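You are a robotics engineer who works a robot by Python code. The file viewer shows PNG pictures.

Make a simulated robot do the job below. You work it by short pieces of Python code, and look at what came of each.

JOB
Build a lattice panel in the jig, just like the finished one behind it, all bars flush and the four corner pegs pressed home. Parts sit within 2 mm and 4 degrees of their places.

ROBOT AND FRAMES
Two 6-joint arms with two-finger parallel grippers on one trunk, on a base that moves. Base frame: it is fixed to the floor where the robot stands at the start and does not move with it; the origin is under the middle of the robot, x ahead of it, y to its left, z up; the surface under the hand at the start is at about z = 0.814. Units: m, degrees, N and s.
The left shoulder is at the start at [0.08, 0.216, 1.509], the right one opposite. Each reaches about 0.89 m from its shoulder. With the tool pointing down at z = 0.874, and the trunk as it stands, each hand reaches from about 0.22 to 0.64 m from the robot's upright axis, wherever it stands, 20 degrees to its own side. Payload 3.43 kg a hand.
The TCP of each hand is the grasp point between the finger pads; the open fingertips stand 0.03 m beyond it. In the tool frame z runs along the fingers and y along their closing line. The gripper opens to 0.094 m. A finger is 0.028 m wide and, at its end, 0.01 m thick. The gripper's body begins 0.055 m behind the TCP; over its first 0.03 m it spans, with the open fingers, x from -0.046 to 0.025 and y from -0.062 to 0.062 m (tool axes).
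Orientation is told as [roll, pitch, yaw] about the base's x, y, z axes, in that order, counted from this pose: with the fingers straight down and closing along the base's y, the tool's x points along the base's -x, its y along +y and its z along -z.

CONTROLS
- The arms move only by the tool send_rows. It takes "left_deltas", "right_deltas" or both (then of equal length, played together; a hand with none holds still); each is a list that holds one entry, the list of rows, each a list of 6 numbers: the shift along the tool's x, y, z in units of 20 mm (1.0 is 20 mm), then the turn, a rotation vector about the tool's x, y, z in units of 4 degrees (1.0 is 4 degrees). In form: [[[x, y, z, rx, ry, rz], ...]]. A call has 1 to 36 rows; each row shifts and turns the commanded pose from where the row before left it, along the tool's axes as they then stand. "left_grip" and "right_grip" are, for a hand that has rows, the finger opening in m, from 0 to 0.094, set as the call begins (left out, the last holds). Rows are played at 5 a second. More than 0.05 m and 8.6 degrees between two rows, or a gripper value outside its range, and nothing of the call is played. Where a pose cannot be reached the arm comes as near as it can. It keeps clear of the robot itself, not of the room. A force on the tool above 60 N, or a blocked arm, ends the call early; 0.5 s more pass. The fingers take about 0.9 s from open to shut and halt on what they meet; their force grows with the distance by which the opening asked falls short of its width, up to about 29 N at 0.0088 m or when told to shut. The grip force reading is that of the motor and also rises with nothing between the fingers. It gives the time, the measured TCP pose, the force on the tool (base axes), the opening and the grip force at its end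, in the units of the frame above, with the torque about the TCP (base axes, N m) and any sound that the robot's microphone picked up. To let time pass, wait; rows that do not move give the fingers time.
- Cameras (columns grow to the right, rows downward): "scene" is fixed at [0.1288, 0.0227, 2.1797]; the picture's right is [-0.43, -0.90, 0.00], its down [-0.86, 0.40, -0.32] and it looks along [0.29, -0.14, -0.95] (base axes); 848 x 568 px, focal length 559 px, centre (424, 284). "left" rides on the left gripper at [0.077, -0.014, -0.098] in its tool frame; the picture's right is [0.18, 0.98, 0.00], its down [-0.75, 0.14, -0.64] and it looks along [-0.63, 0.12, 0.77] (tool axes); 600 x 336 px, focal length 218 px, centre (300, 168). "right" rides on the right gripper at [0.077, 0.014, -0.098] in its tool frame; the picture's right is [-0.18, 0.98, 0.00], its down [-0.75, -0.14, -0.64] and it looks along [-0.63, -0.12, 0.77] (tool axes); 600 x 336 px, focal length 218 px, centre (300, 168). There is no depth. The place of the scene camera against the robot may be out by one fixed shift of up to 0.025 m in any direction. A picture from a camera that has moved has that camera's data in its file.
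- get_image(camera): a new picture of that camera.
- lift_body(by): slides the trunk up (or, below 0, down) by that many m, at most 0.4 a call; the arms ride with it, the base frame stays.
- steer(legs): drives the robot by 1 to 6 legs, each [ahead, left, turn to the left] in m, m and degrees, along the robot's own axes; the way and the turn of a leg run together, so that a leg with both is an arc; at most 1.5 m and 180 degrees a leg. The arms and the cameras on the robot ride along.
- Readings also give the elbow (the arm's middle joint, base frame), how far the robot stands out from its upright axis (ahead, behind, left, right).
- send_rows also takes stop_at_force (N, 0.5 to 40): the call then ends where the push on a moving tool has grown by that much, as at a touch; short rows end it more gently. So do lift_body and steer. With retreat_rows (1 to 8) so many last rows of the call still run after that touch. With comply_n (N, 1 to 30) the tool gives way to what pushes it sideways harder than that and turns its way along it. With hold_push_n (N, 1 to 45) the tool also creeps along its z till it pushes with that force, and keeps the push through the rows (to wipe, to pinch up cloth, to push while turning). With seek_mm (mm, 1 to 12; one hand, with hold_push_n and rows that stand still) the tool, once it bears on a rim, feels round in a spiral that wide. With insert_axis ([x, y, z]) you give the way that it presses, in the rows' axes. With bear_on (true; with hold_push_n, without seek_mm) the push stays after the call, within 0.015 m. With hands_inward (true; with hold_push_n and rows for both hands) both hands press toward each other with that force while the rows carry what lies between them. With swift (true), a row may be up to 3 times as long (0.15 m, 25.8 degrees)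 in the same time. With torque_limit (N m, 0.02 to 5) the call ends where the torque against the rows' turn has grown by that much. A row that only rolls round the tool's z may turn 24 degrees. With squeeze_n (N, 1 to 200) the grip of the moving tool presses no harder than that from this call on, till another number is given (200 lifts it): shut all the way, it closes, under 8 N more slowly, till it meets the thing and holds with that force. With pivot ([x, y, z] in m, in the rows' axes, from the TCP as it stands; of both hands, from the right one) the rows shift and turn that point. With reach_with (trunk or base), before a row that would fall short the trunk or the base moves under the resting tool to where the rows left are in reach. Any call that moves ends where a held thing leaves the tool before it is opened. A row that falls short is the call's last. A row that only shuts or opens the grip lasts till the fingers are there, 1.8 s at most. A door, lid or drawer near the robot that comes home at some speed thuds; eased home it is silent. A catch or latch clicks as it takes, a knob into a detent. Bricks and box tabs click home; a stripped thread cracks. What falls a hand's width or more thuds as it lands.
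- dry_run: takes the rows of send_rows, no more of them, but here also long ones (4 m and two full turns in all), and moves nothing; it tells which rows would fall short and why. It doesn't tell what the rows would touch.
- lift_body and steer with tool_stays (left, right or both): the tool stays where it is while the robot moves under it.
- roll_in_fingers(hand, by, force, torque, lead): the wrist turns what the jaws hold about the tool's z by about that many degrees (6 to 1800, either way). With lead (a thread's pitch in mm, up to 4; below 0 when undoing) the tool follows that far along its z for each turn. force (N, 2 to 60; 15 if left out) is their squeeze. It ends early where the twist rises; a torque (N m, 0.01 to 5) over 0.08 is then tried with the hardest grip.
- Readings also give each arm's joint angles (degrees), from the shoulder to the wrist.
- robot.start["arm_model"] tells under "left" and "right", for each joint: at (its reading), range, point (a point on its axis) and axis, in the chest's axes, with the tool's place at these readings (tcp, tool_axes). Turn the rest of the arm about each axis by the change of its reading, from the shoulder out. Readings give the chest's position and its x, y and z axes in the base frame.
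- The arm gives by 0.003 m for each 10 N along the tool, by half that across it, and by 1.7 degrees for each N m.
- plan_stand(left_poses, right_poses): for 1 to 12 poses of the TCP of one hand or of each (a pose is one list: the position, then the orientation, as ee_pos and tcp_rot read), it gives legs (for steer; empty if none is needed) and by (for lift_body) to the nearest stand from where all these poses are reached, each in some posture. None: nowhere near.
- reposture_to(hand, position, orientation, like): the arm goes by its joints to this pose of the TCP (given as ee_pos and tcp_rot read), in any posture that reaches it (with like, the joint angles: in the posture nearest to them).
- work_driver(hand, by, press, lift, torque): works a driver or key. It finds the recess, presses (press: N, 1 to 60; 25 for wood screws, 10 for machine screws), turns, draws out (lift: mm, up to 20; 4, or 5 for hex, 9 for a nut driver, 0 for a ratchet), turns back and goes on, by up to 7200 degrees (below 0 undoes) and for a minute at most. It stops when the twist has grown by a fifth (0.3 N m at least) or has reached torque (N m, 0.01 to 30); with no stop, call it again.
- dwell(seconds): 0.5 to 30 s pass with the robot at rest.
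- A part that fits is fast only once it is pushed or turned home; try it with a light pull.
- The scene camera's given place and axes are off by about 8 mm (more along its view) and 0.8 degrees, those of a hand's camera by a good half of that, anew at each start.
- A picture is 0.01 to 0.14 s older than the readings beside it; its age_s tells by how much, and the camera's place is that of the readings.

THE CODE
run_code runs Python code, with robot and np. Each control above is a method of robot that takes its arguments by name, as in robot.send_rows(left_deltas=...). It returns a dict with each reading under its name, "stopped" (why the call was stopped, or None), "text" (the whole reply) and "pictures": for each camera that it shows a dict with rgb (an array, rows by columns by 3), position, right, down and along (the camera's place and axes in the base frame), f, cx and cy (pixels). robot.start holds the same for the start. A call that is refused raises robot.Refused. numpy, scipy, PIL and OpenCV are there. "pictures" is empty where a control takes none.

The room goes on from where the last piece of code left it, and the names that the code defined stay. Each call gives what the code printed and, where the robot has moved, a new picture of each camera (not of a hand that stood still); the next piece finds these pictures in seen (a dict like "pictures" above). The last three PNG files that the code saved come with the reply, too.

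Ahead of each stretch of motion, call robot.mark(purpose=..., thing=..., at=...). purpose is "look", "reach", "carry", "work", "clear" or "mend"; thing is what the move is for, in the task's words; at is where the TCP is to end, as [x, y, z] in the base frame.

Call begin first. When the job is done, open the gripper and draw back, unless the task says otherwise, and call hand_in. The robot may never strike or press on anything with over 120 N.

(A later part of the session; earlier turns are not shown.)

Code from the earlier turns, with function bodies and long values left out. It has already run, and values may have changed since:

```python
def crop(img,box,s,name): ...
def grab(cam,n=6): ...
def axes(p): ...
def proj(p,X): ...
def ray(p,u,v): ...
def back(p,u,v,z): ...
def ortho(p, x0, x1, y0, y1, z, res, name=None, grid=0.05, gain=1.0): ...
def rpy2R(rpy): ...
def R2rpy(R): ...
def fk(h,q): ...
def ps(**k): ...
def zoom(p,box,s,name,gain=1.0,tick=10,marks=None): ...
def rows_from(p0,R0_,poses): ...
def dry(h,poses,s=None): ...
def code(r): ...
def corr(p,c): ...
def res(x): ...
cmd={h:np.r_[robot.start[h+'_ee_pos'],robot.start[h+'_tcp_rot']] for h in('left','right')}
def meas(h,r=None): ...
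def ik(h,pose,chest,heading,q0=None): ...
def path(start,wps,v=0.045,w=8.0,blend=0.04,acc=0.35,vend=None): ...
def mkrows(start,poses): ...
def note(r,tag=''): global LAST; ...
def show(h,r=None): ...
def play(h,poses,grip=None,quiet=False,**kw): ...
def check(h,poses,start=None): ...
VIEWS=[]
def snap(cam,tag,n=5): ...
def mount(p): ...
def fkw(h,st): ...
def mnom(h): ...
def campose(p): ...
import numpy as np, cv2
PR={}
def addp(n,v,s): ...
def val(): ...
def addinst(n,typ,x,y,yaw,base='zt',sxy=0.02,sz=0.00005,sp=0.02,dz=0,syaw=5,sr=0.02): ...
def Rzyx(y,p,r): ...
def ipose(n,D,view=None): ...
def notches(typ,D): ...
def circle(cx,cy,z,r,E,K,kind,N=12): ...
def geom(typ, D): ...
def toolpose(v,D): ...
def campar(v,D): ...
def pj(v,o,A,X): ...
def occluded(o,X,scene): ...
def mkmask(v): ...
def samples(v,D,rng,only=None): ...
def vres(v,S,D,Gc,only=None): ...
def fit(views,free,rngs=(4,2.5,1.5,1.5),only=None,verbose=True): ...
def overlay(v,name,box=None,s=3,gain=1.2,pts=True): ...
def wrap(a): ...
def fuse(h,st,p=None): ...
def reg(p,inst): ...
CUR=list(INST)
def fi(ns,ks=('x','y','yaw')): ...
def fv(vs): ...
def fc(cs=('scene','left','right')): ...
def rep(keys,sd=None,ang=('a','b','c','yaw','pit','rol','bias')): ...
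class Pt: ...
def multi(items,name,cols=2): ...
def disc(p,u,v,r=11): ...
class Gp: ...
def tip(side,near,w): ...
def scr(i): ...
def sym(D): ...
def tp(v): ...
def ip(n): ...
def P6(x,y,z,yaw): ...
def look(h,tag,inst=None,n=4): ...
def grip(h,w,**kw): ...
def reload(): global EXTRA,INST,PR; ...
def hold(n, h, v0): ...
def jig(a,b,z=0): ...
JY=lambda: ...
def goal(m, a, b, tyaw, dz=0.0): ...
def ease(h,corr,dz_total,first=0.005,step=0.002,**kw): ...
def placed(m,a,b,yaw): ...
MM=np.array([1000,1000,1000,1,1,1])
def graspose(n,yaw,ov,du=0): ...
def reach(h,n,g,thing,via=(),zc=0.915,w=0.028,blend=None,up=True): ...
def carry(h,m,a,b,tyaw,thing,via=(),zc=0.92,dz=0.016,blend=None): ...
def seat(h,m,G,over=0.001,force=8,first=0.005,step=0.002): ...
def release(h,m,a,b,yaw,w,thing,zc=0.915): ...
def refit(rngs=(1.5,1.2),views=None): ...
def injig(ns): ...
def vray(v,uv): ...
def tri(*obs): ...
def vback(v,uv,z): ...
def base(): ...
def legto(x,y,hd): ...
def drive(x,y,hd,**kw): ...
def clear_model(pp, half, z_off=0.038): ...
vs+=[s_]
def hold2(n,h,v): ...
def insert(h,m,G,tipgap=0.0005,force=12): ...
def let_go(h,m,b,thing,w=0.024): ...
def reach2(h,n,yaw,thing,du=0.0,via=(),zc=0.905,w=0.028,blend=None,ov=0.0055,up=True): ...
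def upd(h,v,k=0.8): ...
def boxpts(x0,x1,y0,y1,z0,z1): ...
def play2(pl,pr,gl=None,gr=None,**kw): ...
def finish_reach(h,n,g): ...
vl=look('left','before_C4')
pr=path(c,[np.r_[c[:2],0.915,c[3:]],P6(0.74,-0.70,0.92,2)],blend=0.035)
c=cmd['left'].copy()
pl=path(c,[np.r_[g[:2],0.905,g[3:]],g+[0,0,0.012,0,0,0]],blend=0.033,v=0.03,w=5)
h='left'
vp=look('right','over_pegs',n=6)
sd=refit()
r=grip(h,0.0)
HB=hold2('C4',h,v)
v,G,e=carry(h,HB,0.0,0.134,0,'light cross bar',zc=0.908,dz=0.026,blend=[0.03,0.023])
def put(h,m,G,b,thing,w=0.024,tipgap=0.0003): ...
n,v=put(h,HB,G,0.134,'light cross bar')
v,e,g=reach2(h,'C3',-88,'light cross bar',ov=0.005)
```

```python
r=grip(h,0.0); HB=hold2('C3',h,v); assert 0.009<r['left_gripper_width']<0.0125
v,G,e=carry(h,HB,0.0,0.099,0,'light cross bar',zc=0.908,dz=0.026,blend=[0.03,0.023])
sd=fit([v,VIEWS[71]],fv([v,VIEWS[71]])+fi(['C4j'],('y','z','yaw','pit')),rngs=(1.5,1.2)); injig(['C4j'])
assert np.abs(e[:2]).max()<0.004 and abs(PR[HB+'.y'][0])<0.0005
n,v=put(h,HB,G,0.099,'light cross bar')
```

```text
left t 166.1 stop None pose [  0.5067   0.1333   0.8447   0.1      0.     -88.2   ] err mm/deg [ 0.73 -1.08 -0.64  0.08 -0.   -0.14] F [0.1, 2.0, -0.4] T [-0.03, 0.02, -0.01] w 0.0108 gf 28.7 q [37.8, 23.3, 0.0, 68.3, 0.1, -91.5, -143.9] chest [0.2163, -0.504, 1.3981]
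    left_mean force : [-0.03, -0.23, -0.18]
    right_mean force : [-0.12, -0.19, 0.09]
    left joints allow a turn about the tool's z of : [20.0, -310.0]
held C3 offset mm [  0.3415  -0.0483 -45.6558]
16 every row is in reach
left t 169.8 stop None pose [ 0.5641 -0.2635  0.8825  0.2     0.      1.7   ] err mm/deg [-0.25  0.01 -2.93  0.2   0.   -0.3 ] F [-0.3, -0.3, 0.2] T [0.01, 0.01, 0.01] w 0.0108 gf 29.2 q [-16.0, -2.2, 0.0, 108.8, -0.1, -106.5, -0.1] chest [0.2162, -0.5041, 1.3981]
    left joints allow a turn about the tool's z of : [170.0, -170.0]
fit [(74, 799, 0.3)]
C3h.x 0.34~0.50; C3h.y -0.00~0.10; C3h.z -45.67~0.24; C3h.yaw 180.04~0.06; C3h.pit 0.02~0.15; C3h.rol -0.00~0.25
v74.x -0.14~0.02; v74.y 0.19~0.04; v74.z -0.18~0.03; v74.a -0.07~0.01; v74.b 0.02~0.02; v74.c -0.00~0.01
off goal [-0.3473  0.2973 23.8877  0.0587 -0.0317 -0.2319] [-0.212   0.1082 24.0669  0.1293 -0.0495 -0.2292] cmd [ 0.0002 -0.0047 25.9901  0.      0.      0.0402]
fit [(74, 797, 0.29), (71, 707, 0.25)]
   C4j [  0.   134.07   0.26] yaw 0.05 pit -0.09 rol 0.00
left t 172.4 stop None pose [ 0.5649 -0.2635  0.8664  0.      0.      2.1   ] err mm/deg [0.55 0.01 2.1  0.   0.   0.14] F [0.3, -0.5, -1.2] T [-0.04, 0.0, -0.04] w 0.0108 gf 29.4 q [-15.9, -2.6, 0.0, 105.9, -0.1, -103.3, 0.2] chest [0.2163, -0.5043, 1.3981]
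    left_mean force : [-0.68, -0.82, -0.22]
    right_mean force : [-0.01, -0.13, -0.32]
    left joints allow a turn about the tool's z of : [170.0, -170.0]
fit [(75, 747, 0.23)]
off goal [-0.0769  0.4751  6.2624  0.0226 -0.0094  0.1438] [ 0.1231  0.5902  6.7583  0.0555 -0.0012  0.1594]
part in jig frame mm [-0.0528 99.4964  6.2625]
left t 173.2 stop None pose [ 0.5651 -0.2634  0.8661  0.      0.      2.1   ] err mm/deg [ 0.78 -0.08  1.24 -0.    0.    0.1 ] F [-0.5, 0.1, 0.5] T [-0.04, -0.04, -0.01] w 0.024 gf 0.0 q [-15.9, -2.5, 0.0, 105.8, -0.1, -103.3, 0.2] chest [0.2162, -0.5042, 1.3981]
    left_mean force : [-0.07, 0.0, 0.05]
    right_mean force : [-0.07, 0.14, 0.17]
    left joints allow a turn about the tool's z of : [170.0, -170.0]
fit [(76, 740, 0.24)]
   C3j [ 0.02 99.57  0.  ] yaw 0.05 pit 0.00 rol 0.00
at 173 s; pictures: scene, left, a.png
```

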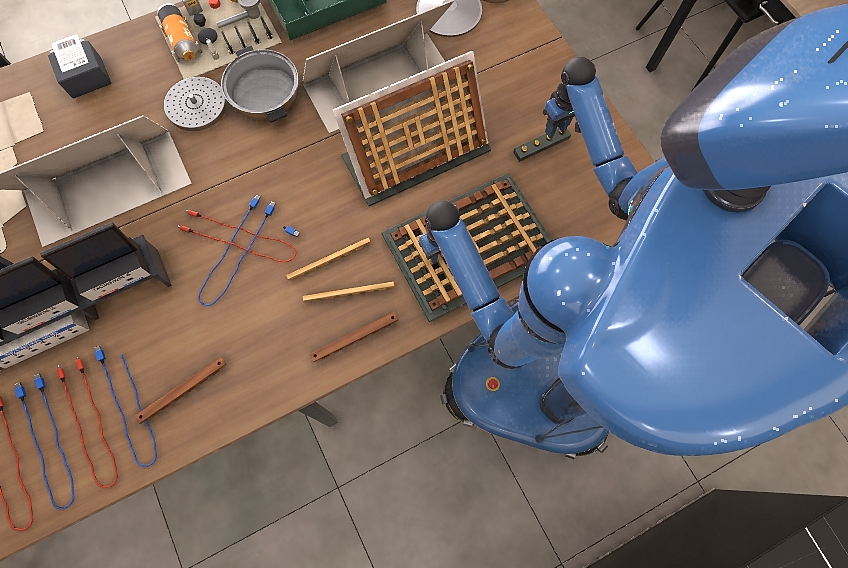

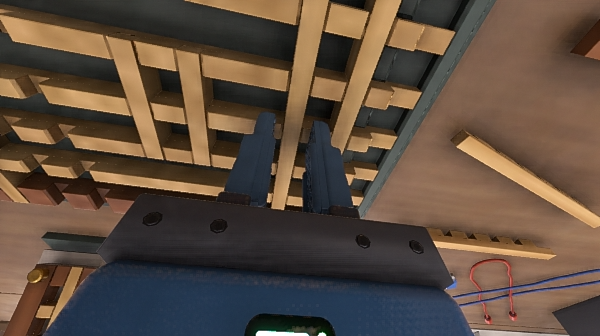

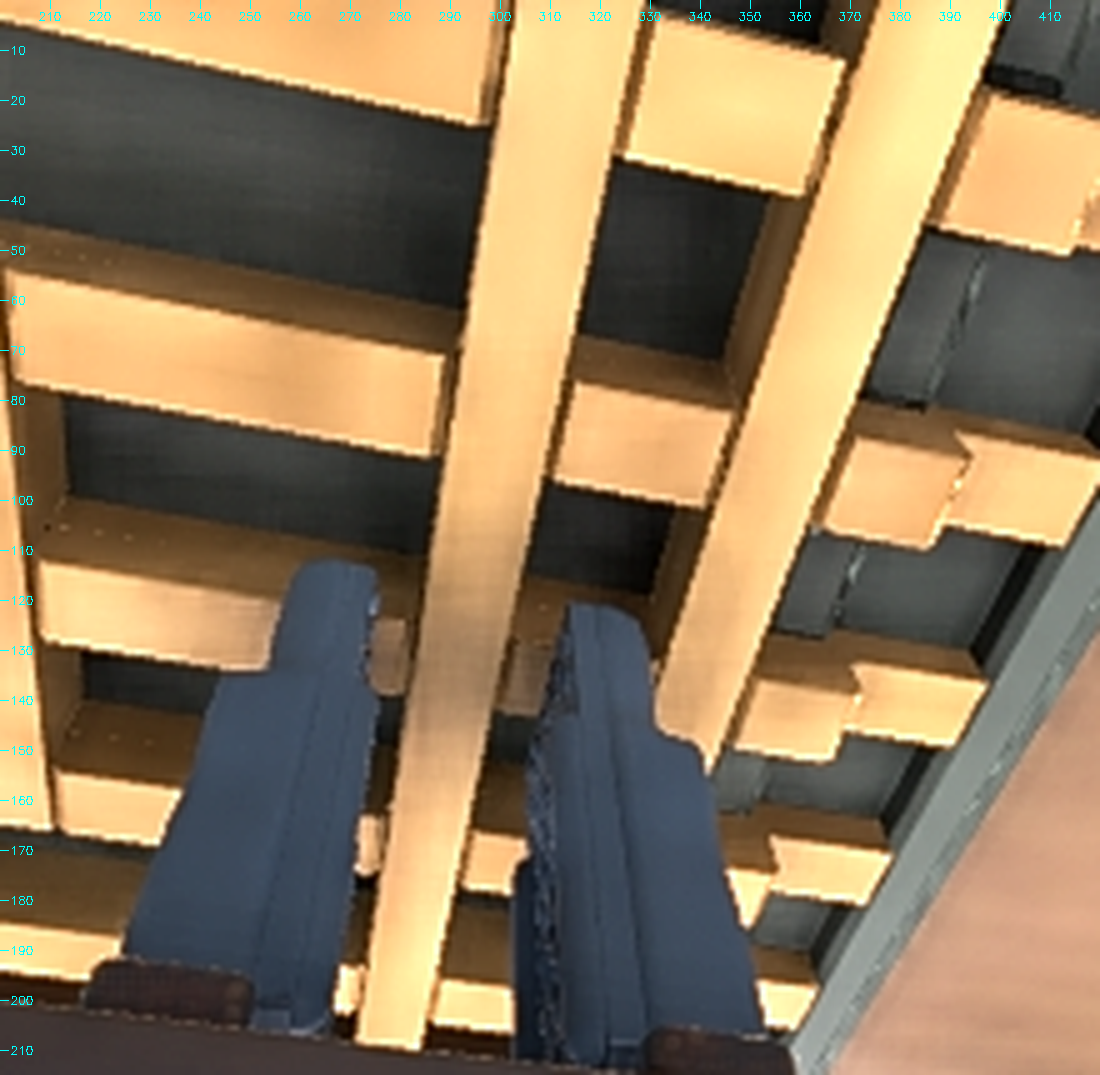

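```python
v,e,g=reach2(h,'C2',-100,'light cross bar',ov=0.0053)
assert np.abs(e[:3]).max()<1.6
r=grip(h,0.0); HB=hold2('C2',h,v); assert 0.009<r['left_gripper_width']<0.0125
v,G,e=carry(h,HB,0.0,-0.064,0,'light cross bar',zc=0.908,dz=0.026,blend=[0.03,0.023])
assert np.abs(e[:2]).max()<0.004 and abs(PR[HB+'.y'][0])<0.0005
n,v=put(h,HB,G,-0.064,'light cross bar')
```

```text
18 every row is in reach
left t 177.3 stop None pose [   0.5812   -0.0111    0.8581   -0.3      -0.1    -105.3   ] err mm/deg [-1.23  1.49  1.32 -0.3  -0.1   0.32] F [-0.5, 0.2, -0.2] T [0.0, -0.01, 0.0] w 0.0279 gf 0.0 q [18.6, 13.9, 0.0, 84.3, -0.1, -98.3, -141.8] chest [0.2162, -0.5041, 1.3981]
    left joints allow a turn about the tool's z of : [30.0, -310.0]
fit [(77, 137, 0.17)]
off grasp [-0.8766  0.9728 12.8025 -0.2107 -0.0626  0.3194] [-0.6293  1.2725 13.8882 -0.1896 -0.0617  0.3108]
left t 178.3 stop None pose [   0.583    -0.0128    0.845    -0.3      -0.1    -105.8   ] err mm/deg [ 0.57 -0.21  0.22 -0.3  -0.1  -0.18] F [0.0, 0.8, 1.0] T [0.01, 0.01, 0.0] w 0.0279 gf 0.1 q [18.4, 13.9, 0.0, 82.1, -0.1, -96.1, -142.1] chest [0.2163, -0.5041, 1.3981]
    left joints allow a turn about the tool's z of : [30.0, -310.0]
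fit [(78, 119, 0.16)]
off grasp [-0.235  -0.3927  0.0586 -0.2091 -0.0725 -0.1982] [ 0.0996 -0.0911  0.7627 -0.1885 -0.0606 -0.2188]
left t 179.3 stop None pose [   0.583    -0.0126    0.8448    0.3      -0.2    -105.8   ] err mm/deg [ 0.66  0.14 -0.    0.34 -0.19 -0.12] F [0.7, -0.1, 0.1] T [-0.01, -0.03, 0.03] w 0.0106 gf 28.5 q [18.7, 13.7, 0.0, 82.2, 0.4, -95.9, -142.2] chest [0.2163, -0.5041, 1.3981]
    left_mean force : [-0.04, 0.11, -0.16]
    right_mean force : [-0.16, 0.39, -0.02]
    left joints allow a turn about the tool's z of : [30.0, -310.0]
held C2 offset mm [ -0.4985   0.2824 -44.7573]
18 every row is in reach
left t 183.3 stop None pose [ 0.5714 -0.4273  0.8827  0.2     0.      2.    ] err mm/deg [ 0.52 -0.92 -1.83  0.2   0.    0.  ] F [-0.9, -0.5, -0.7] T [-0.02, 0.0, 0.0] w 0.0106 gf 29.1 q [-41.8, 3.9, 0.0, 101.9, -0.2, -105.8, 26.0] chest [0.2162, -0.5041, 1.3981]
    left joints allow a turn about the tool's z of : [190.0, -140.0]
fit [(79, 843, 0.25)]
C2h.x -0.50~0.50; C2h.y -0.05~0.10; C2h.z -44.71~0.24; C2h.yaw 180.04~0.06; C2h.pit -0.00~0.15; C2h.rol -0.08~0.25
v79.x -0.21~0.03; v79.y -0.09~0.05; v79.z -0.18~0.04; v79.a 0.00~0.02; v79.b 0.05~0.02; v79.c -0.02~0.01
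off goal [ 0.0555 -0.7981 25.2428  0.1848  0.002   0.0795] [ 0.27   -0.7085 25.4264  0.1828 -0.0486  0.0966] cmd [ 0.0021 -0.048  26.0479  0.      0.      0.044 ]
left t 185.7 stop None pose [ 0.5709 -0.4259  0.8647  0.2     0.      2.    ] err mm/deg [0.03 0.44 0.4  0.2  0.   0.05] F [0.8, -0.4, 0.0] T [0.05, 0.02, -0.02] w 0.0106 gf 29.1 q [-41.7, 3.4, 0.0, 99.0, -0.2, -102.5, 25.8] chest [0.2162, -0.5042, 1.3981]
    left_mean force : [0.02, 0.13, -0.36]
    right_mean force : [0.18, -0.15, -0.09]
    left joints allow a turn about the tool's z of : [190.0, -140.0]
fit [(80, 764, 0.22)]
off goal [-0.2645  0.0479  6.0445  0.1734 -0.0119  0.0341] [-0.4271  0.3725  6.8917  0.2084 -0.035   0.0192]
part in jig frame mm [ -0.2534 -63.8079   6.0445]
left t 186.5 stop None pose [ 0.5711 -0.426   0.8646  0.2     0.      2.    ] err mm/deg [0.33 0.32 0.21 0.17 0.   0.04] F [0.4, -0.5, 0.0] T [-0.04, -0.01, 0.0] w 0.0241 gf 0.1 q [-41.7, 3.5, 0.0, 98.9, -0.2, -102.4, 25.8] chest [0.2162, -0.5042, 1.3981]
    left_mean force : [0.11, -0.05, 0.27]
    right_mean force : [0.27, -0.2, 0.1]
    left joints allow a turn about the tool's z of : [190.0, -140.0]
fit [(81, 763, 0.22)]
   C2j [  0.01 -63.82  -0.33] yaw 0.02 pit 0.00 rol 0.00
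at 187 s; pictures: scene, left, a.png
```

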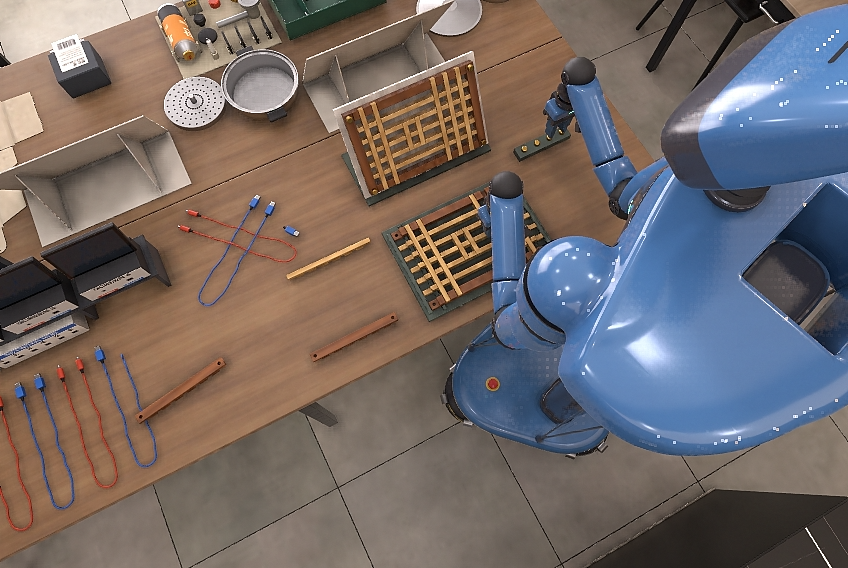

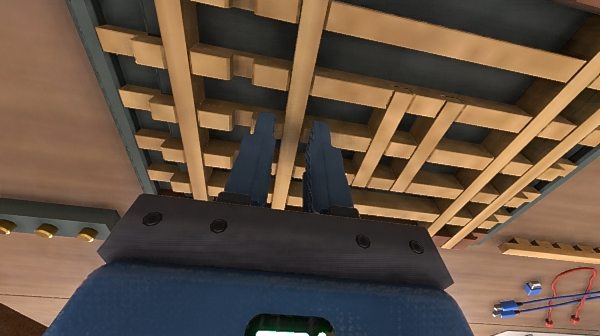

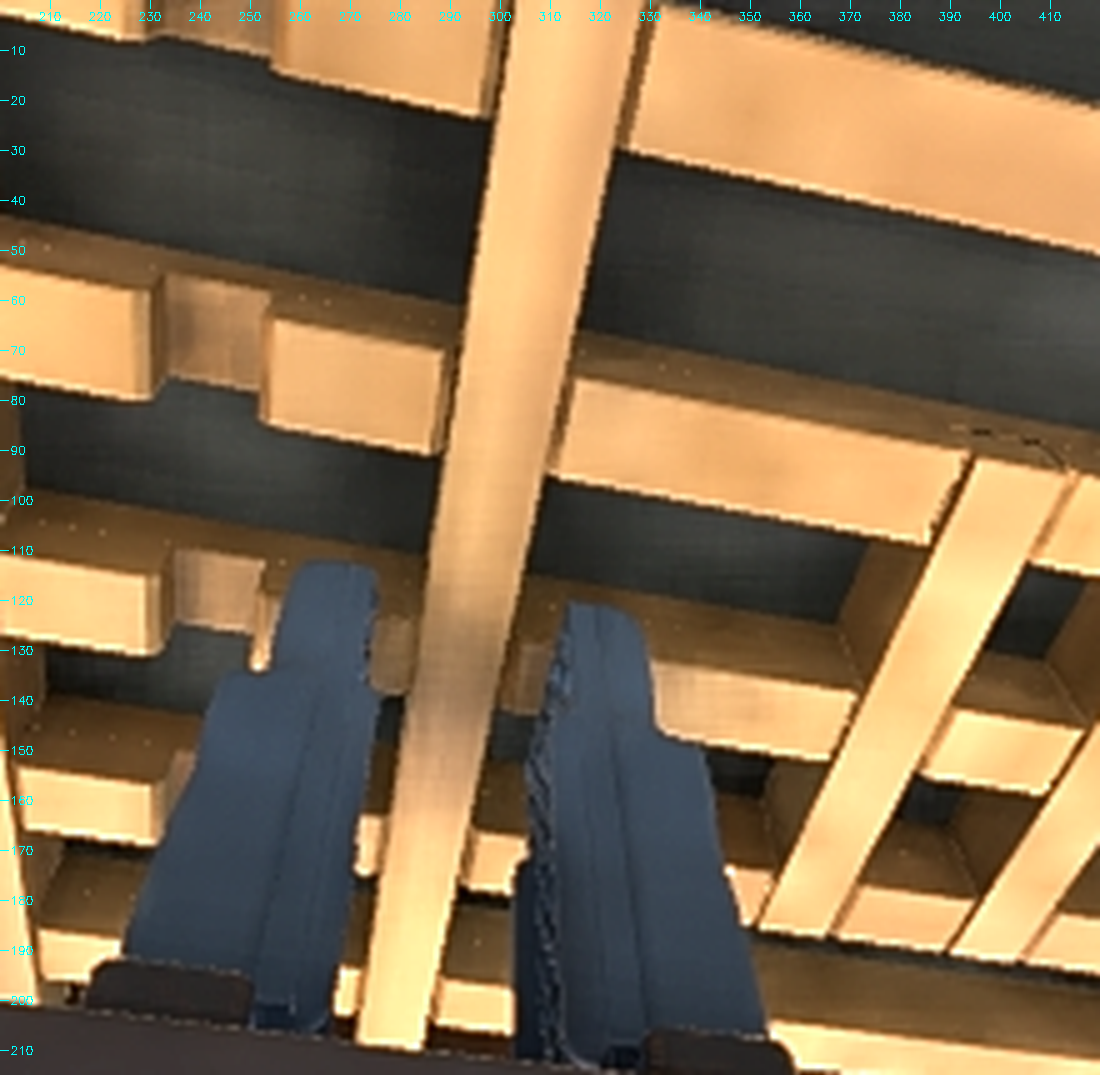

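```python
v,e,g=reach2(h,'C1',-88,'light cross bar',ov=0.0053)
assert np.abs(e[:3]).max()<1.6
r=grip(h,0.0); HB=hold2('C1',h,v); assert 0.009<r['left_gripper_width']<0.0125
v,G,e=carry(h,HB,0.0,-0.099,0,'light cross bar',zc=0.908,dz=0.026,blend=[0.03,0.023])
assert np.abs(e[:2]).max()<0.004 and abs(PR[HB+'.y'][0])<0.0005
n,v=put(h,HB,G,-0.099,'light cross bar')
```

```text
16 every row is in reach
left t 190.1 stop None pose [  0.6892  -0.0004   0.857    0.       0.1    -88.3   ] err mm/deg [0.14 0.7  0.22 0.   0.1  0.03] F [0.0, -0.2, 0.1] T [-0.01, 0.0, -0.01] w 0.0277 gf 0.1 q [12.8, 31.5, 0.0, 56.9, -0.1, -88.3, -118.8] chest [0.2163, -0.5042, 1.3981]
    left joints allow a turn about the tool's z of : [50.0, -290.0]
fit [(82, 135, 0.28)]
off grasp [-0.2255  0.5206 12.5132  0.0003  0.1234  0.1005] [ 0.1089  0.6576 12.1924  0.0334  0.1184  0.0914]
left t 190.9 stop None pose [  0.6908  -0.0005   0.8446   0.1      0.2    -88.3   ] err mm/deg [ 1.74  0.6  -0.18  0.1   0.2   0.03] F [-0.7, 0.1, 0.3] T [-0.03, -0.03, -0.02] w 0.0277 gf 0.1 q [12.7, 32.1, 0.0, 53.8, -0.1, -85.7, -118.7] chest [0.2163, -0.5041, 1.3981]
    left joints allow a turn about the tool's z of : [50.0, -290.0]
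fit [(83, 120, 0.26)]
off grasp [1.0936 0.1826 0.3583 0.1155 0.2461 0.1763] [1.3704 0.8386 0.5478 0.1102 0.1821 0.1141]
left t 191.7 stop None pose [  0.691   -0.0002   0.8442  -0.1     -0.2    -88.8   ] err mm/deg [ 1.5   0.83 -0.72 -0.12 -0.25 -0.53] F [0.3, -0.5, -0.1] T [-0.01, 0.01, -0.04] w 0.0111 gf 29.2 q [12.8, 32.5, 0.0, 52.9, 0.2, -85.7, -119.3] chest [0.2163, -0.5041, 1.3981]
    left_mean force : [-0.22, 0.18, -0.14]
    right_mean force : [0.26, -0.05, 0.18]
    left joints allow a turn about the tool's z of : [50.0, -290.0]
held C1 offset mm [  0.3407  -1.1897 -45.0549]
16 every row is in reach
left t 195.3 stop None pose [ 0.57   -0.4604  0.8851 -0.1    -0.3     1.5   ] err mm/deg [-1.26  0.99  0.27 -0.1  -0.3  -0.5 ] F [0.6, -0.3, 0.6] T [-0.02, -0.02, 0.01] w 0.0111 gf 28.8 q [-46.4, 5.9, 0.0, 99.7, -0.1, -105.3, 30.2] chest [0.2163, -0.5041, 1.3981]
    left joints allow a turn about the tool's z of : [200.0, -140.0]
fit [(84, 803, 0.22)]
C1h.x 0.34~0.50; C1h.y -0.01~0.10; C1h.z -45.01~0.24; C1h.yaw 180.01~0.06; C1h.pit -0.01~0.15; C1h.rol -0.02~0.25
v84.x -0.24~0.03; v84.y -0.44~0.04; v84.z 0.18~0.05; v84.a -0.01~0.02; v84.b 0.05~0.03; v84.c 0.03~0.01
off goal [-1.7337  0.247  26.741  -0.0881 -0.2537 -0.3374] [-1.4943  0.6828 26.562  -0.0773 -0.305  -0.3681] cmd [ 0.0003 -0.0058 26.0469  0.      0.      0.0093]
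left t 197.8 stop None pose [ 0.57   -0.4616  0.8646 -0.2    -0.3     2.2   ] err mm/deg [-1.26 -0.21  0.3  -0.2  -0.3   0.21] F [0.0, 0.3, -0.2] T [0.0, 0.05, -0.01] w 0.0111 gf 28.4 q [-46.3, 5.8, 0.0, 96.1, -0.1, -101.6, 30.6] chest [0.2163, -0.5041, 1.3981]
    left_mean force : [0.44, -0.01, 0.28]
    right_mean force : [0.18, 0.11, 0.44]
    left joints allow a turn about the tool's z of : [200.0, -140.0]
fit [(85, 753, 0.22)]
off goal [-0.0433 -0.3038  5.8852 -0.0711 -0.3134  0.1246] [-0.0054  0.3382  6.1472 -0.1226 -0.3021  0.1711]
part in jig frame mm [  0.1924 -99.3568   5.8878]
left t 198.6 stop None pose [ 0.5702 -0.4618  0.8642 -0.2    -0.3     2.2   ] err mm/deg [-1.04 -0.29 -0.25 -0.19 -0.24  0.17] F [0.3, 0.1, -0.6] T [0.02, 0.03, 0.0] w 0.0239 gf 0.0 q [-46.3, 5.8, 0.0, 96.1, -0.1, -101.6, 30.6] chest [0.2163, -0.5043, 1.3981]
    left_mean force : [-0.23, -0.04, -0.28]
    right_mean force : [-0.13, -0.04, -0.03]
    left joints allow a turn about the tool's z of : [200.0, -140.0]
fit [(86, 754, 0.23)]
   C1j [ -0.01 -99.29  -1.  ] yaw 0.05 pit 0.00 rol 0.00
at 199 s; pictures: scene, left, a.png
```

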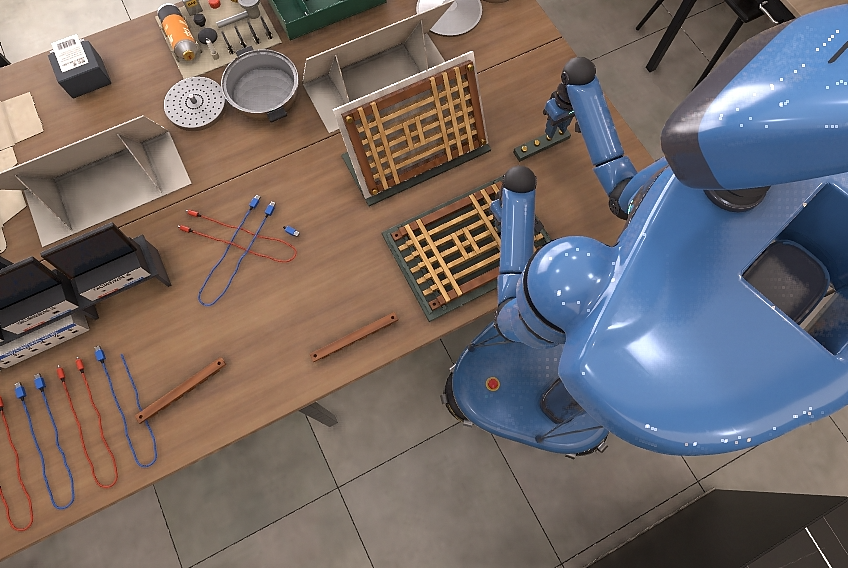

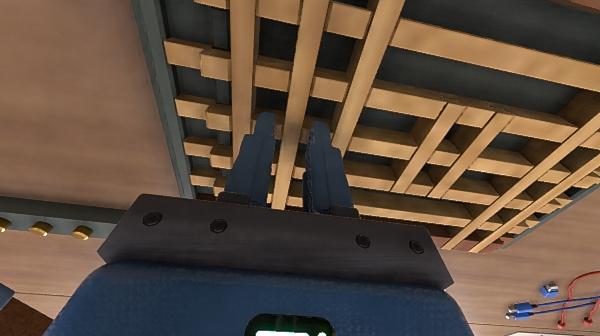

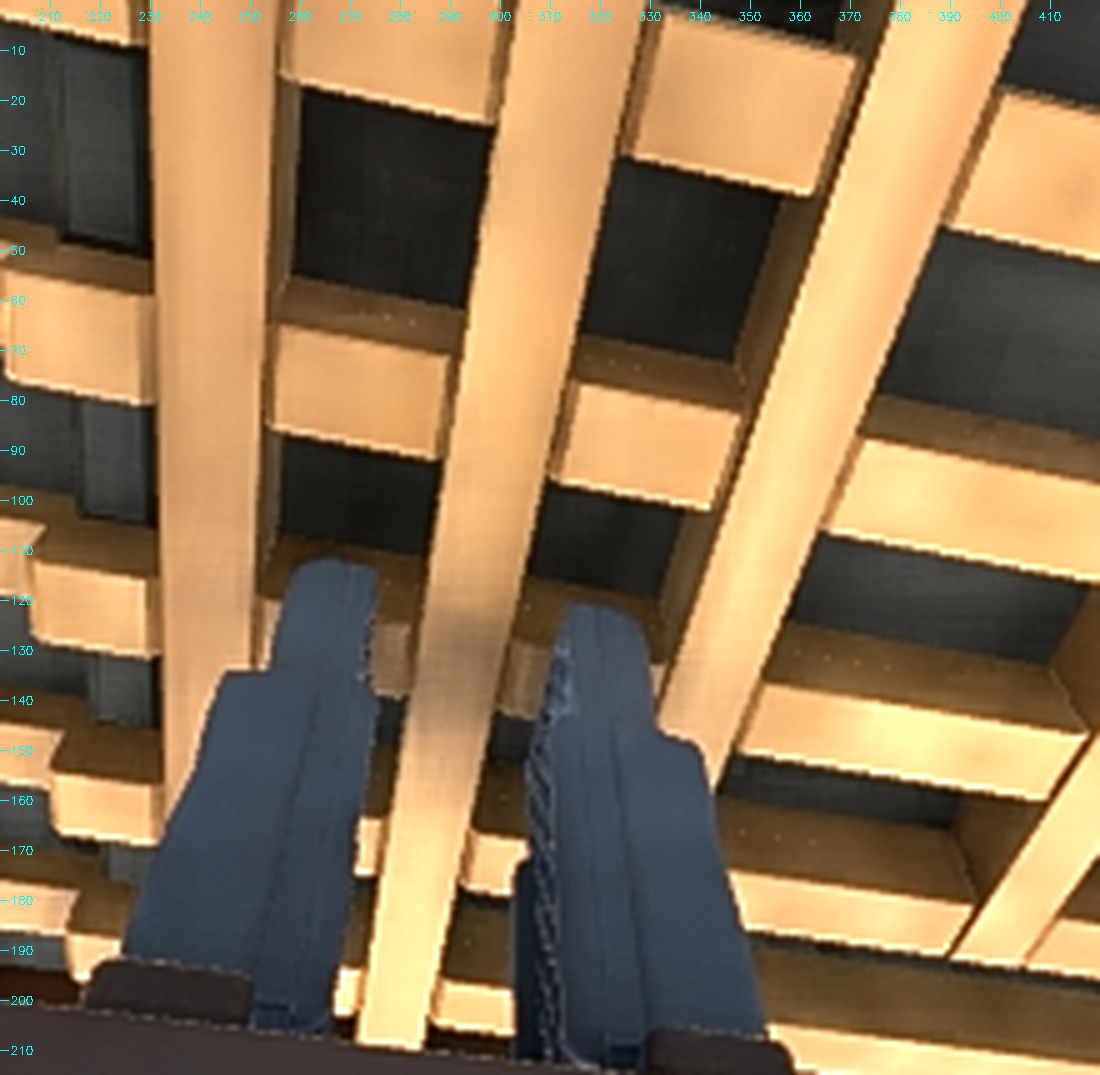

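```python
v,e,g=reach2(h,'B2',-88,'dark cross bar',ov=0.0058,w=0.038)
assert np.abs(e[:3]).max()<1.8
r=grip(h,0.0); HB=hold2('B2',h,v); assert 0.019<r['left_gripper_width']<0.0225
v,G,e=carry(h,HB,0.0,-0.169,0,'dark cross bar',zc=0.908,dz=0.026,via=[P6(0.55,-0.25,0.908,-43)],blend=[0.03,0.15,0.023])
overlay(v,'a.png',(100,0,500,230),3.8)
```

```text
16 every row is in reach
left t 202.2 stop None pose [  0.4646   0.0226   0.8538  -0.2      0.     -88.3   ] err mm/deg [-0.47  1.3  -2.48 -0.2   0.   -0.3 ] F [-0.6, 0.4, -0.9] T [0.0, -0.03, 0.0] w 0.038 gf 0.0 q [33.2, 3.9, 0.0, 96.5, -0.2, -100.6, -139.3] chest [0.2163, -0.504, 1.3981]
    left joints allow a turn about the tool's z of : [30.0, -310.0]
fit [(87, 38, 0.36)]
off grasp [-0.3281  0.4973 10.3852 -0.278  -0.024  -0.2813] [-0.245   0.5002 10.1458 -0.2777 -0.0258 -0.2698]
left t 203.1 stop None pose [  0.4664   0.021    0.8432  -0.1      0.     -88.    ] err mm/deg [ 1.33 -0.3  -1.08 -0.1   0.   -0.  ] F [-0.1, -0.2, -0.2] T [0.0, 0.02, -0.01] w 0.038 gf 0.1 q [33.2, 3.9, 0.0, 94.6, 0.1, -98.6, -138.9] chest [0.2162, -0.5041, 1.3981]
    left joints allow a turn about the tool's z of : [30.0, -310.0]
fit [(88, 34, 0.34)]
off grasp [ 0.6201  0.2553 -0.3737 -0.0493 -0.0826  0.0447] [ 1.0212  0.2693 -0.6308 -0.047  -0.0848  0.0559]
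left t 203.8 stop None pose [  0.4661   0.0213   0.8438  -0.1     -0.1    -88.    ] err mm/deg [ 0.78 -0.1  -0.33 -0.09 -0.08 -0.01] F [0.1, 0.2, 1.2] T [0.04, 0.0, 0.0] w 0.0208 gf 29.0 q [33.2, 3.9, 0.0, 94.7, 0.1, -98.7, -138.9] chest [0.2162, -0.5041, 1.3981]
    left_mean force : [0.11, 0.09, 0.34]
    right_mean force : [-0.03, 0.0, 0.02]
    left joints allow a turn about the tool's z of : [30.0, -310.0]
held B2 offset mm [  0.1698  -0.5912 -43.8271]
18 every row is in reach
left t 207.9 stop None pose [ 0.5748 -0.5305  0.8856  0.1     0.      1.8   ] err mm/deg [ 0.93  0.84  2.    0.1   0.   -0.2 ] F [0.7, 0.3, 0.3] T [-0.02, -0.01, -0.01] w 0.0208 gf 28.9 q [-54.2, 12.8, 0.0, 90.8, -0.1, -103.6, 38.2] chest [0.2162, -0.5041, 1.3981]
    left joints allow a turn about the tool's z of : [210.0, -130.0]
fit [(89, 711, 0.27)]
B2h.x 0.17~0.50; B2h.y -0.04~0.10; B2h.z -43.85~0.24; B2h.yaw 180.03~0.07; B2h.pit 0.01~0.15; B2h.rol -0.05~0.26
v89.x -0.30~0.04; v89.y -0.01~0.05; v89.z -0.49~0.08; v89.a 0.05~0.02; v89.b 0.01~0.03; v89.c 0.04~0.01
off goal [ 1.4379  0.2915 27.9041  0.1321 -0.0251 -0.1169] [ 1.7332  0.2979 28.3953  0.0848 -0.0315 -0.1542] cmd [ 0.0017 -0.0418 25.9761  0.      0.      0.0349]
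at 208 s; pictures: scene, left, a.png
```

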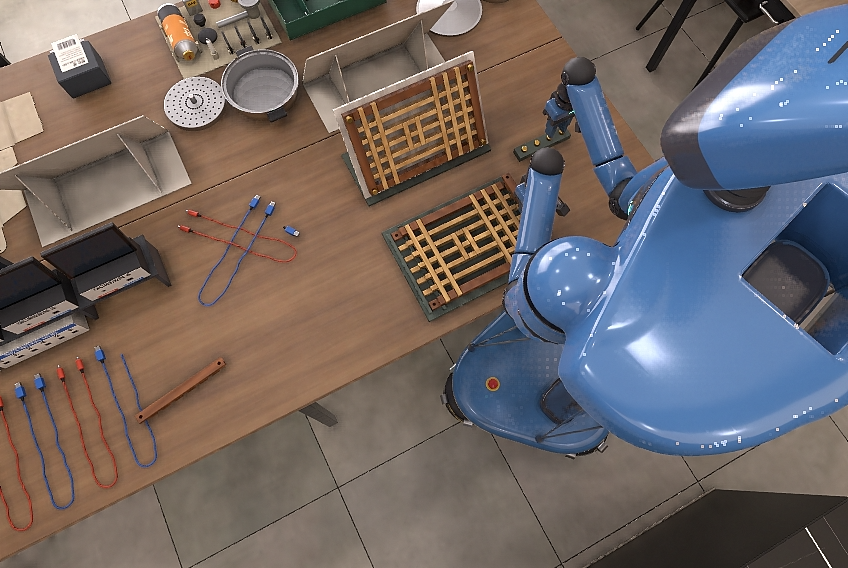

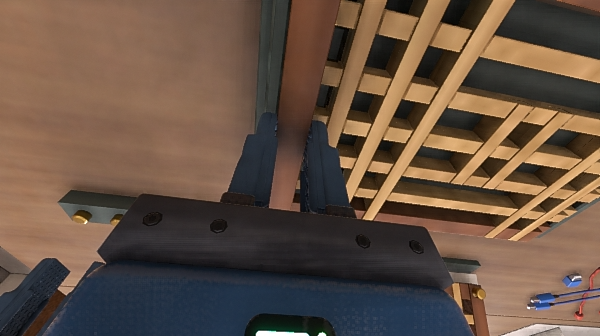

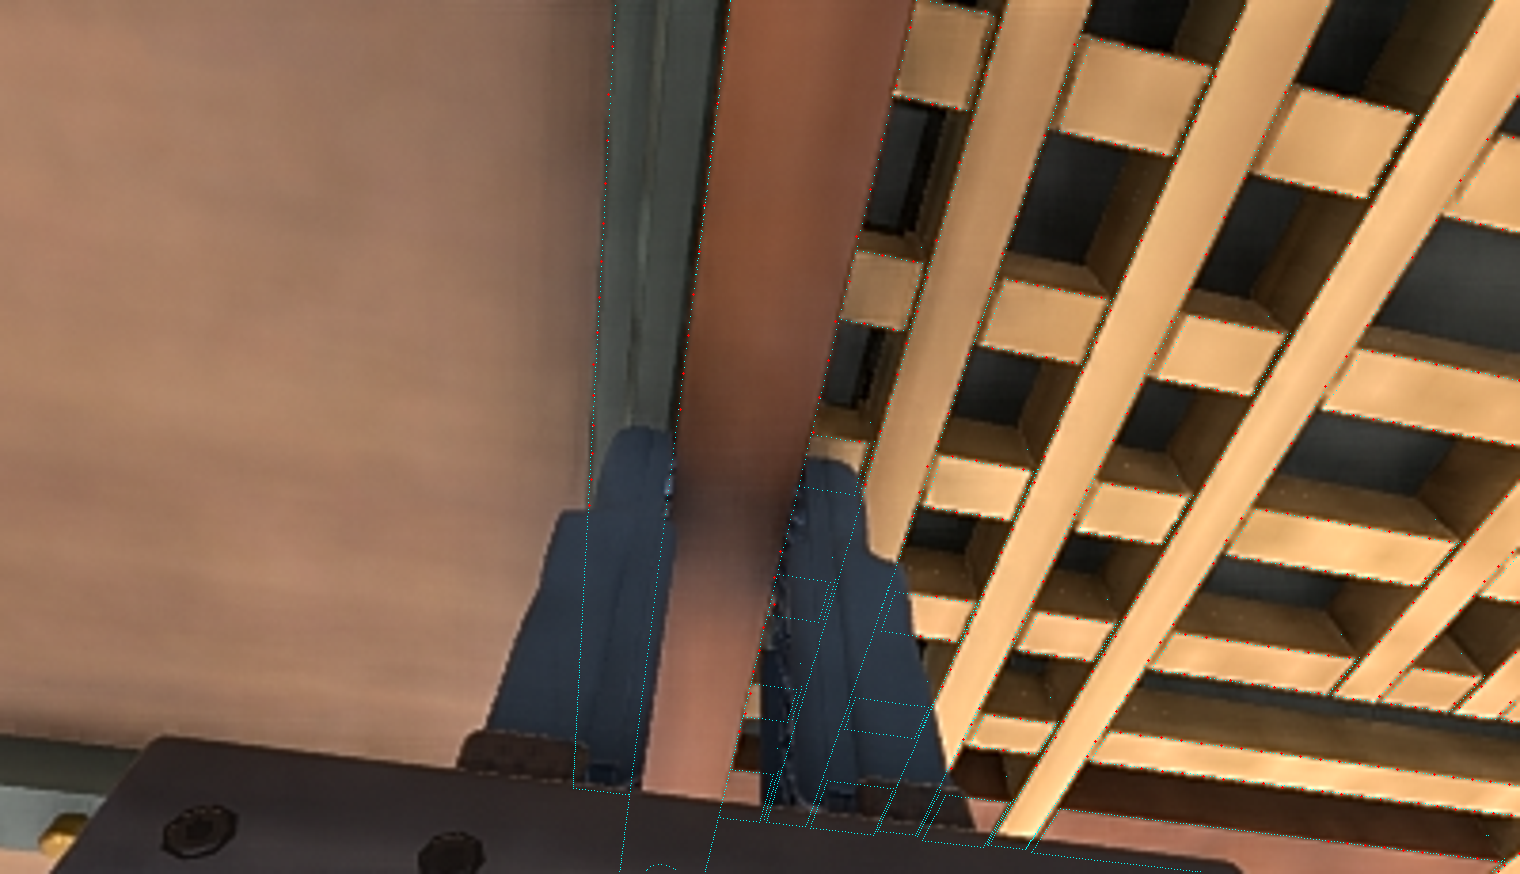

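```python
n,v=put(h,HB,G,-0.169,'dark cross bar',w=0.036,tipgap=0.0)
s_=look('scene','B2_in',n=4); vr=look('right','B2_in',n=4)
```

```text
left t 210.4 stop None pose [ 0.5735 -0.5308  0.8627  0.2     0.      2.2   ] err mm/deg [-0.37  0.5  -1.3   0.2   0.    0.24] F [0.2, 0.8, 2.3] T [0.06, 0.02, -0.08] w 0.0208 gf 28.8 q [-54.3, 12.4, 0.0, 87.4, -0.1, -100.0, 38.7] chest [0.216, -0.5041, 1.3981]
    left_mean force : [-0.36, 0.55, 1.41]
    right_mean force : [-0.01, 0.23, -0.21]
    left joints allow a turn about the tool's z of : [210.0, -130.0]
fit [(90, 682, 0.34)]
off goal [ 0.0508 -0.2211  6.085   0.197   0.0368  0.2271] [0.0139 0.3139 6.3593 0.1831 0.0321 0.2476]
part in jig frame mm [   0.0146 -169.0714    6.085 ]
left t 211.2 stop None pose [ 0.5736 -0.5308  0.8629 -0.3     0.      2.    ] err mm/deg [-0.29  0.59 -0.98 -0.34 -0.01 -0.04] F [-0.3, -0.4, 0.2] T [0.03, 0.02, 0.01] w 0.036 gf 0.0 q [-54.2, 12.2, 0.0, 87.7, 0.1, -99.8, 38.5] chest [0.2163, -0.5044, 1.3981]
    left_mean force : [-0.04, 0.05, 1.16]
    right_mean force : [0.11, -0.13, -0.26]
    left joints allow a turn about the tool's z of : [210.0, -130.0]
fit [(91, 653, 0.32)]
   B2j [   0.   -168.97   -0.89] yaw 0.13 pit 0.00 rol 0.00
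at 211 s; pictures: scene, left, a.png
```

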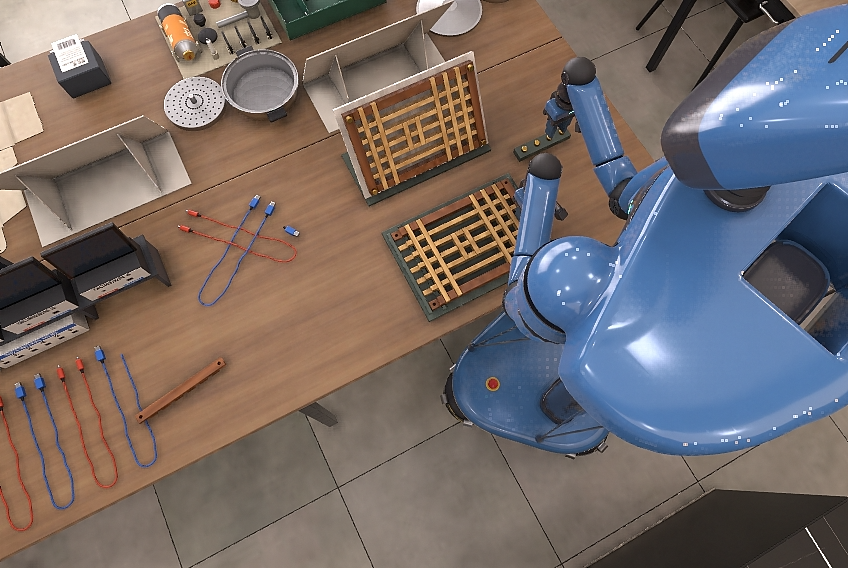

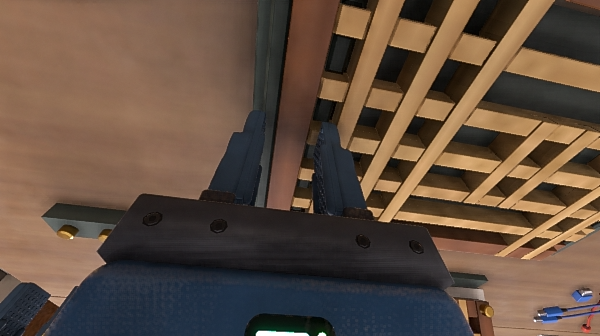

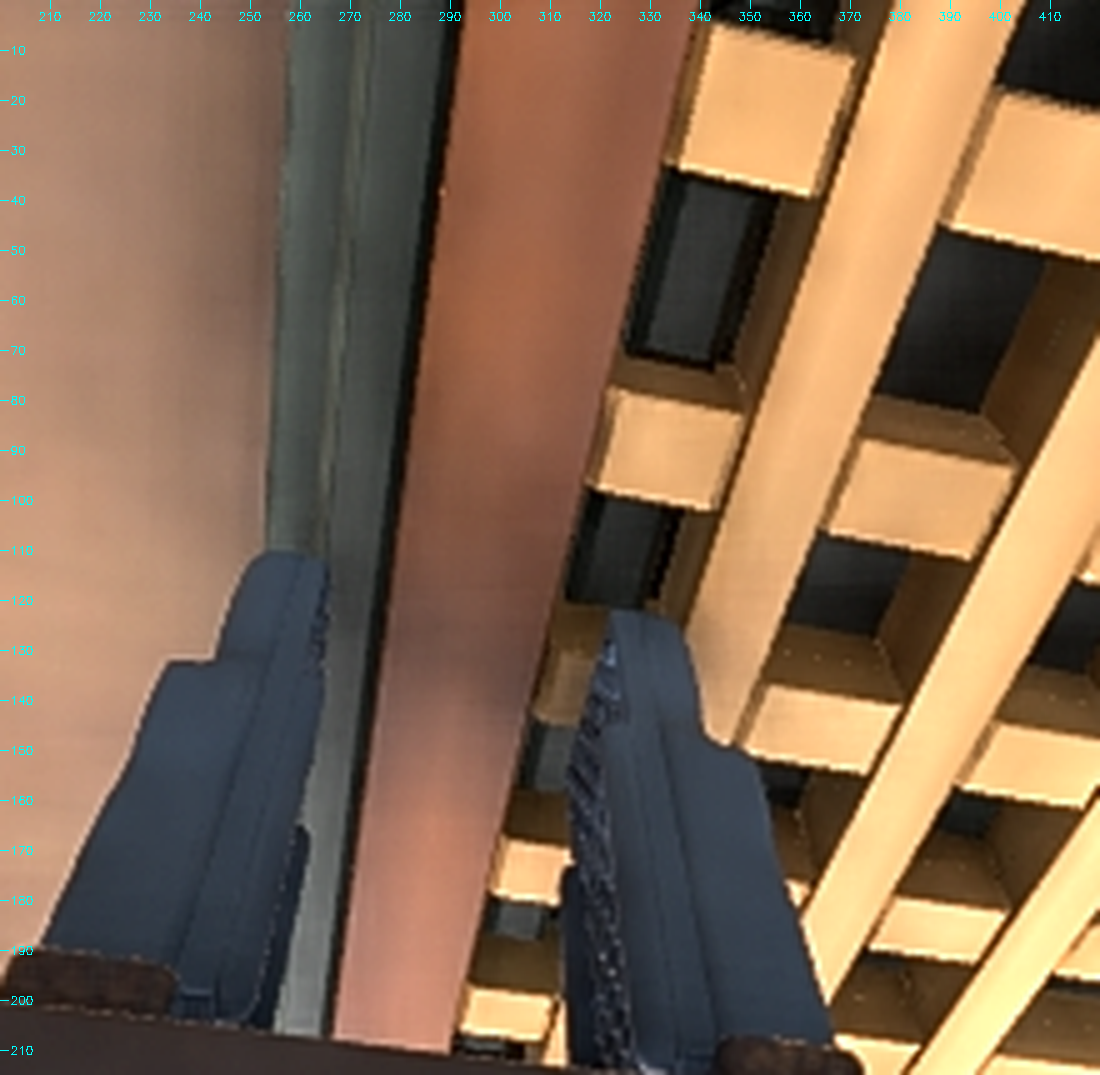

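```python
robot.mark(purpose='reach',thing='last dark cross bar',at=[0.528,0.44,0.844])
c=cmd[h].copy(); pp=path(c,[np.r_[c[:2],0.91,c[3:]],P6(0.55,-0.15,0.912,-28),P6(0.45,0.15,0.912,-63)],blend=[0.03,0.2]); t=check(h,pp); print(t); assert 'every row' in t
r=play(h,pp,grip=0.038); assert not r['stopped']
v=look(h,'toB1'); s_=look('scene','six',n=6); vs.append(s_)
def emu(h,stand,poses):
    b=base(); out=[]
    for p in poses:
        rel=Rzyx(-stand[2],0,0)[:2,:2]@(np.array(p[:2])-stand[:2]); w=b[:2]+Rzyx(b[2],0,0)[:2,:2]@rel
        out.append(P6(w[0],w[1],p[2],p[3]-stand[2]+b[2]))
    return robot.dry_run(**{h+'_deltas':[mkrows(cmd[h],out)]})['text'][:150]
holes={k:jig(a,b_) for k,(a,b_) in dict(FR=(0.108,-0.169),NR=(-0.108,-0.169),FL=(0.108,0.169),NL=(-0.108,0.169)).items()}; print(holes)
for stand in [(0.165,-0.27,3),(0.158,-0.275,3),(0.172,-0.265,3)]:
    stand=np.array(stand); print(stand)
    print('  NR',emu('right',stand,[(0.55,-0.55,0.91,2),(*holes['NR'][:2],0.905,2),(*holes['NR'][:2],0.86,2)]))
    print('  NL',emu('right',stand,[(0.55,-0.35,0.91,2),(*holes['NL'][:2],0.905,2),(*holes['NL'][:2],0.86,2)]))
    print('  FL',emu('right',stand,[(0.6,-0.35,0.91,2),(*holes['FL'][:2],0.905,2),(*holes['FL'][:2],0.86,2)]))
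    print('  P4',emu('right',stand,[(0.763,-0.754,0.90,2),(0.763,-0.754,0.848,2)]))
    print('  B1',emu('left',stand,[(0.528,0.44,0.90,-78),(0.528,0.44,0.843,-78)]))
```

```text
every row is in reach
left t 215.7 stop None pose [  0.4489   0.15     0.9082  -0.2     -0.2    -62.9   ] err mm/deg [-1.1  0.  -3.8 -0.2 -0.2  0.1] F [-0.6, 0.0, -0.2] T [0.02, 0.0, 0.0] w 0.0378 gf 0.0 q [44.5, 20.7, 0.0, 83.7, 0.1, -104.6, -125.2] chest [0.2162, -0.5042, 1.3981]
    left joints allow a turn about the tool's z of : [40.0, -290.0]
{'FR': array([ 0.682 , -0.5276,  0.    ]), 'NR': array([ 0.4661, -0.5351,  0.    ]), 'FL': array([ 0.6702, -0.1898,  0.    ]), 'NL': array([ 0.4543, -0.1973,  0.    ])}
[ 0.165 -0.27   3.   ]
  NR every row is in reach
  NL every row is in reach
  FL every row is in reach
  P4 every row is in reach
  B1 every row is in reach
[ 0.158 -0.275  3.   ]
  NR every row is in reach
  NL every row is in reach
  FL every row is in reach
  P4 every row is in reach
  B1 every row is in reach
[ 0.172 -0.265  3.   ]
  NR every row is in reach
  NL every row is in reach
  FL every row is in reach
  P4 every row is in reach
  B1 every row is in reach
at 216 s; pictures: scene, left
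```

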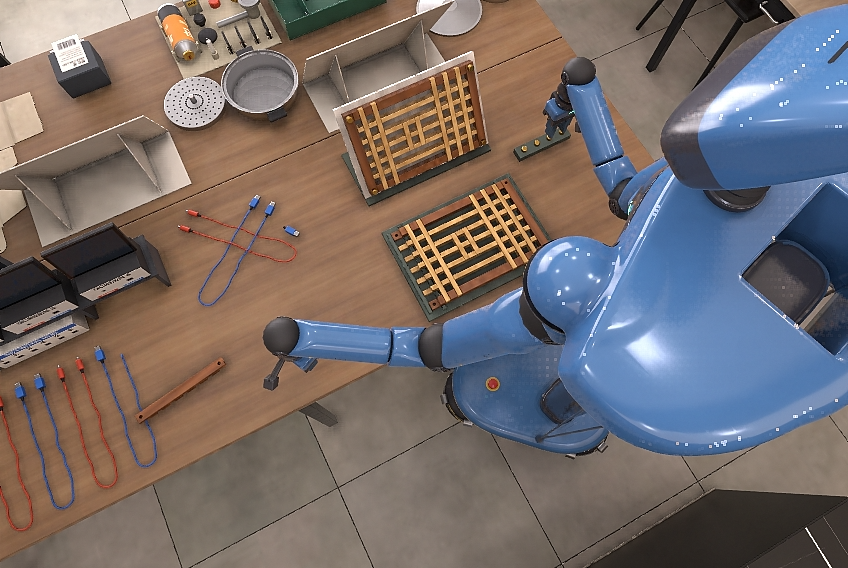

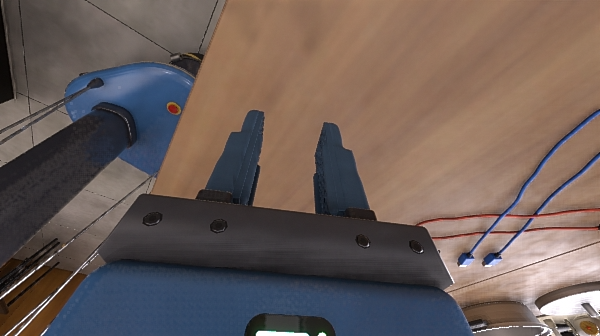

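```python
r=drive(0.168,-0.268,3); assert not r['stopped']
vr=look('right','stand3',n=6); sd=fit([vr],fv([vr]),rngs=(4,2,1.2)); rep(fv([vr])); vs.append(vr); upd('right',vr,0.5)
v=look('left','stand3'); sd=fit([v],fv([v]),rngs=(4,2,1.2)); rep(fv([v])); vs.append(v)
v,e,g=reach2(h,'B1',-80,'last dark cross bar',du=-0.015,ov=0.0058,w=0.038,up=False,zc=0.9,blend=[0.03])
overlay(vr,'a.png',(0,0,600,230),2.6)
```

```text
None [ 0.1687 -0.2682  2.9005] [0.488, 0.41, 0.654, 0.399]
left t 218.2 stop None pose [  0.5616   0.3029   0.9085  -0.1     -0.3    -77.7   ] err mm/deg [ 0.01  0.13 -0.42  0.01 -0.02  0.07] F [0.3, 0.7, -0.3] T [-0.03, 0.01, 0.01] w 0.0378 gf 0.0 q [44.5, 20.7, 0.0, 83.8, 0.1, -104.7, -125.2] chest [0.1687, -0.2682, 1.3971]
right t 218.2 stop None pose [  0.6229  -0.594    0.9203  -0.1     -0.1    -12.9   ] err mm/deg [-0.21 -0.52  0.25  0.04 -0.05 -0.04] F [-0.1, 0.0, -0.4] T [-0.04, 0.0, 0.02] w 0.0298 gf 0.1 q [20.1, 5.7, 0.0, 106.2, -0.1, -111.9, -4.4] chest [0.1687, -0.2682, 1.3971]
fit [(96, 266, 0.43)]
v96.x 0.93; v96.y -0.27; v96.z -0.48; v96.a -0.04; v96.b 0.03; v96.c -0.01
fit [(97, 27, 0.76)]
v97.x -0.57; v97.y -0.41; v97.z 0.11; v97.a -0.01; v97.b 0.02; v97.c 0.01
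7 every row is in reach
left t 220.0 stop None pose [  0.5252   0.4405   0.8573   0.2      0.2    -78.3   ] err mm/deg [-1.95 -1.84  1.02  0.2   0.2   0.18] F [0.3, 0.1, -0.7] T [-0.01, 0.01, -0.02] w 0.0378 gf 0.1 q [56.7, 39.4, 0.0, 43.2, 0.1, -82.4, -137.9] chest [0.1689, -0.2695, 1.3978]
    left joints allow a turn about the tool's z of : [30.0, -310.0]
fit [(98, 40, 0.3)]
off grasp [-1.913  -1.3458 13.6645  0.1819  0.1068  0.1731] [-1.4258 -1.2465 13.7267  0.1875  0.1061  0.1915]
left t 221.0 stop None pose [  0.5284   0.4419   0.8429   0.       0.     -78.7   ] err mm/deg [ 1.25 -0.44 -1.38  0.    0.   -0.22] F [1.0, 0.5, -1.0] T [0.02, 0.04, -0.03] w 0.0378 gf 0.1 q [56.6, 41.9, 0.0, 35.9, 0.0, -77.8, -138.1] chest [0.1689, -0.2697, 1.3978]
    left joints allow a turn about the tool's z of : [30.0, -310.0]
fit [(99, 33, 0.16)]
off grasp [ 0.8226  0.2483 -0.3108  0.0206 -0.0115 -0.1842] [ 1.3367  0.3531 -0.4071  0.0241 -0.0121 -0.1742]
at 221 s; pictures: scene, right, left, a.png
```

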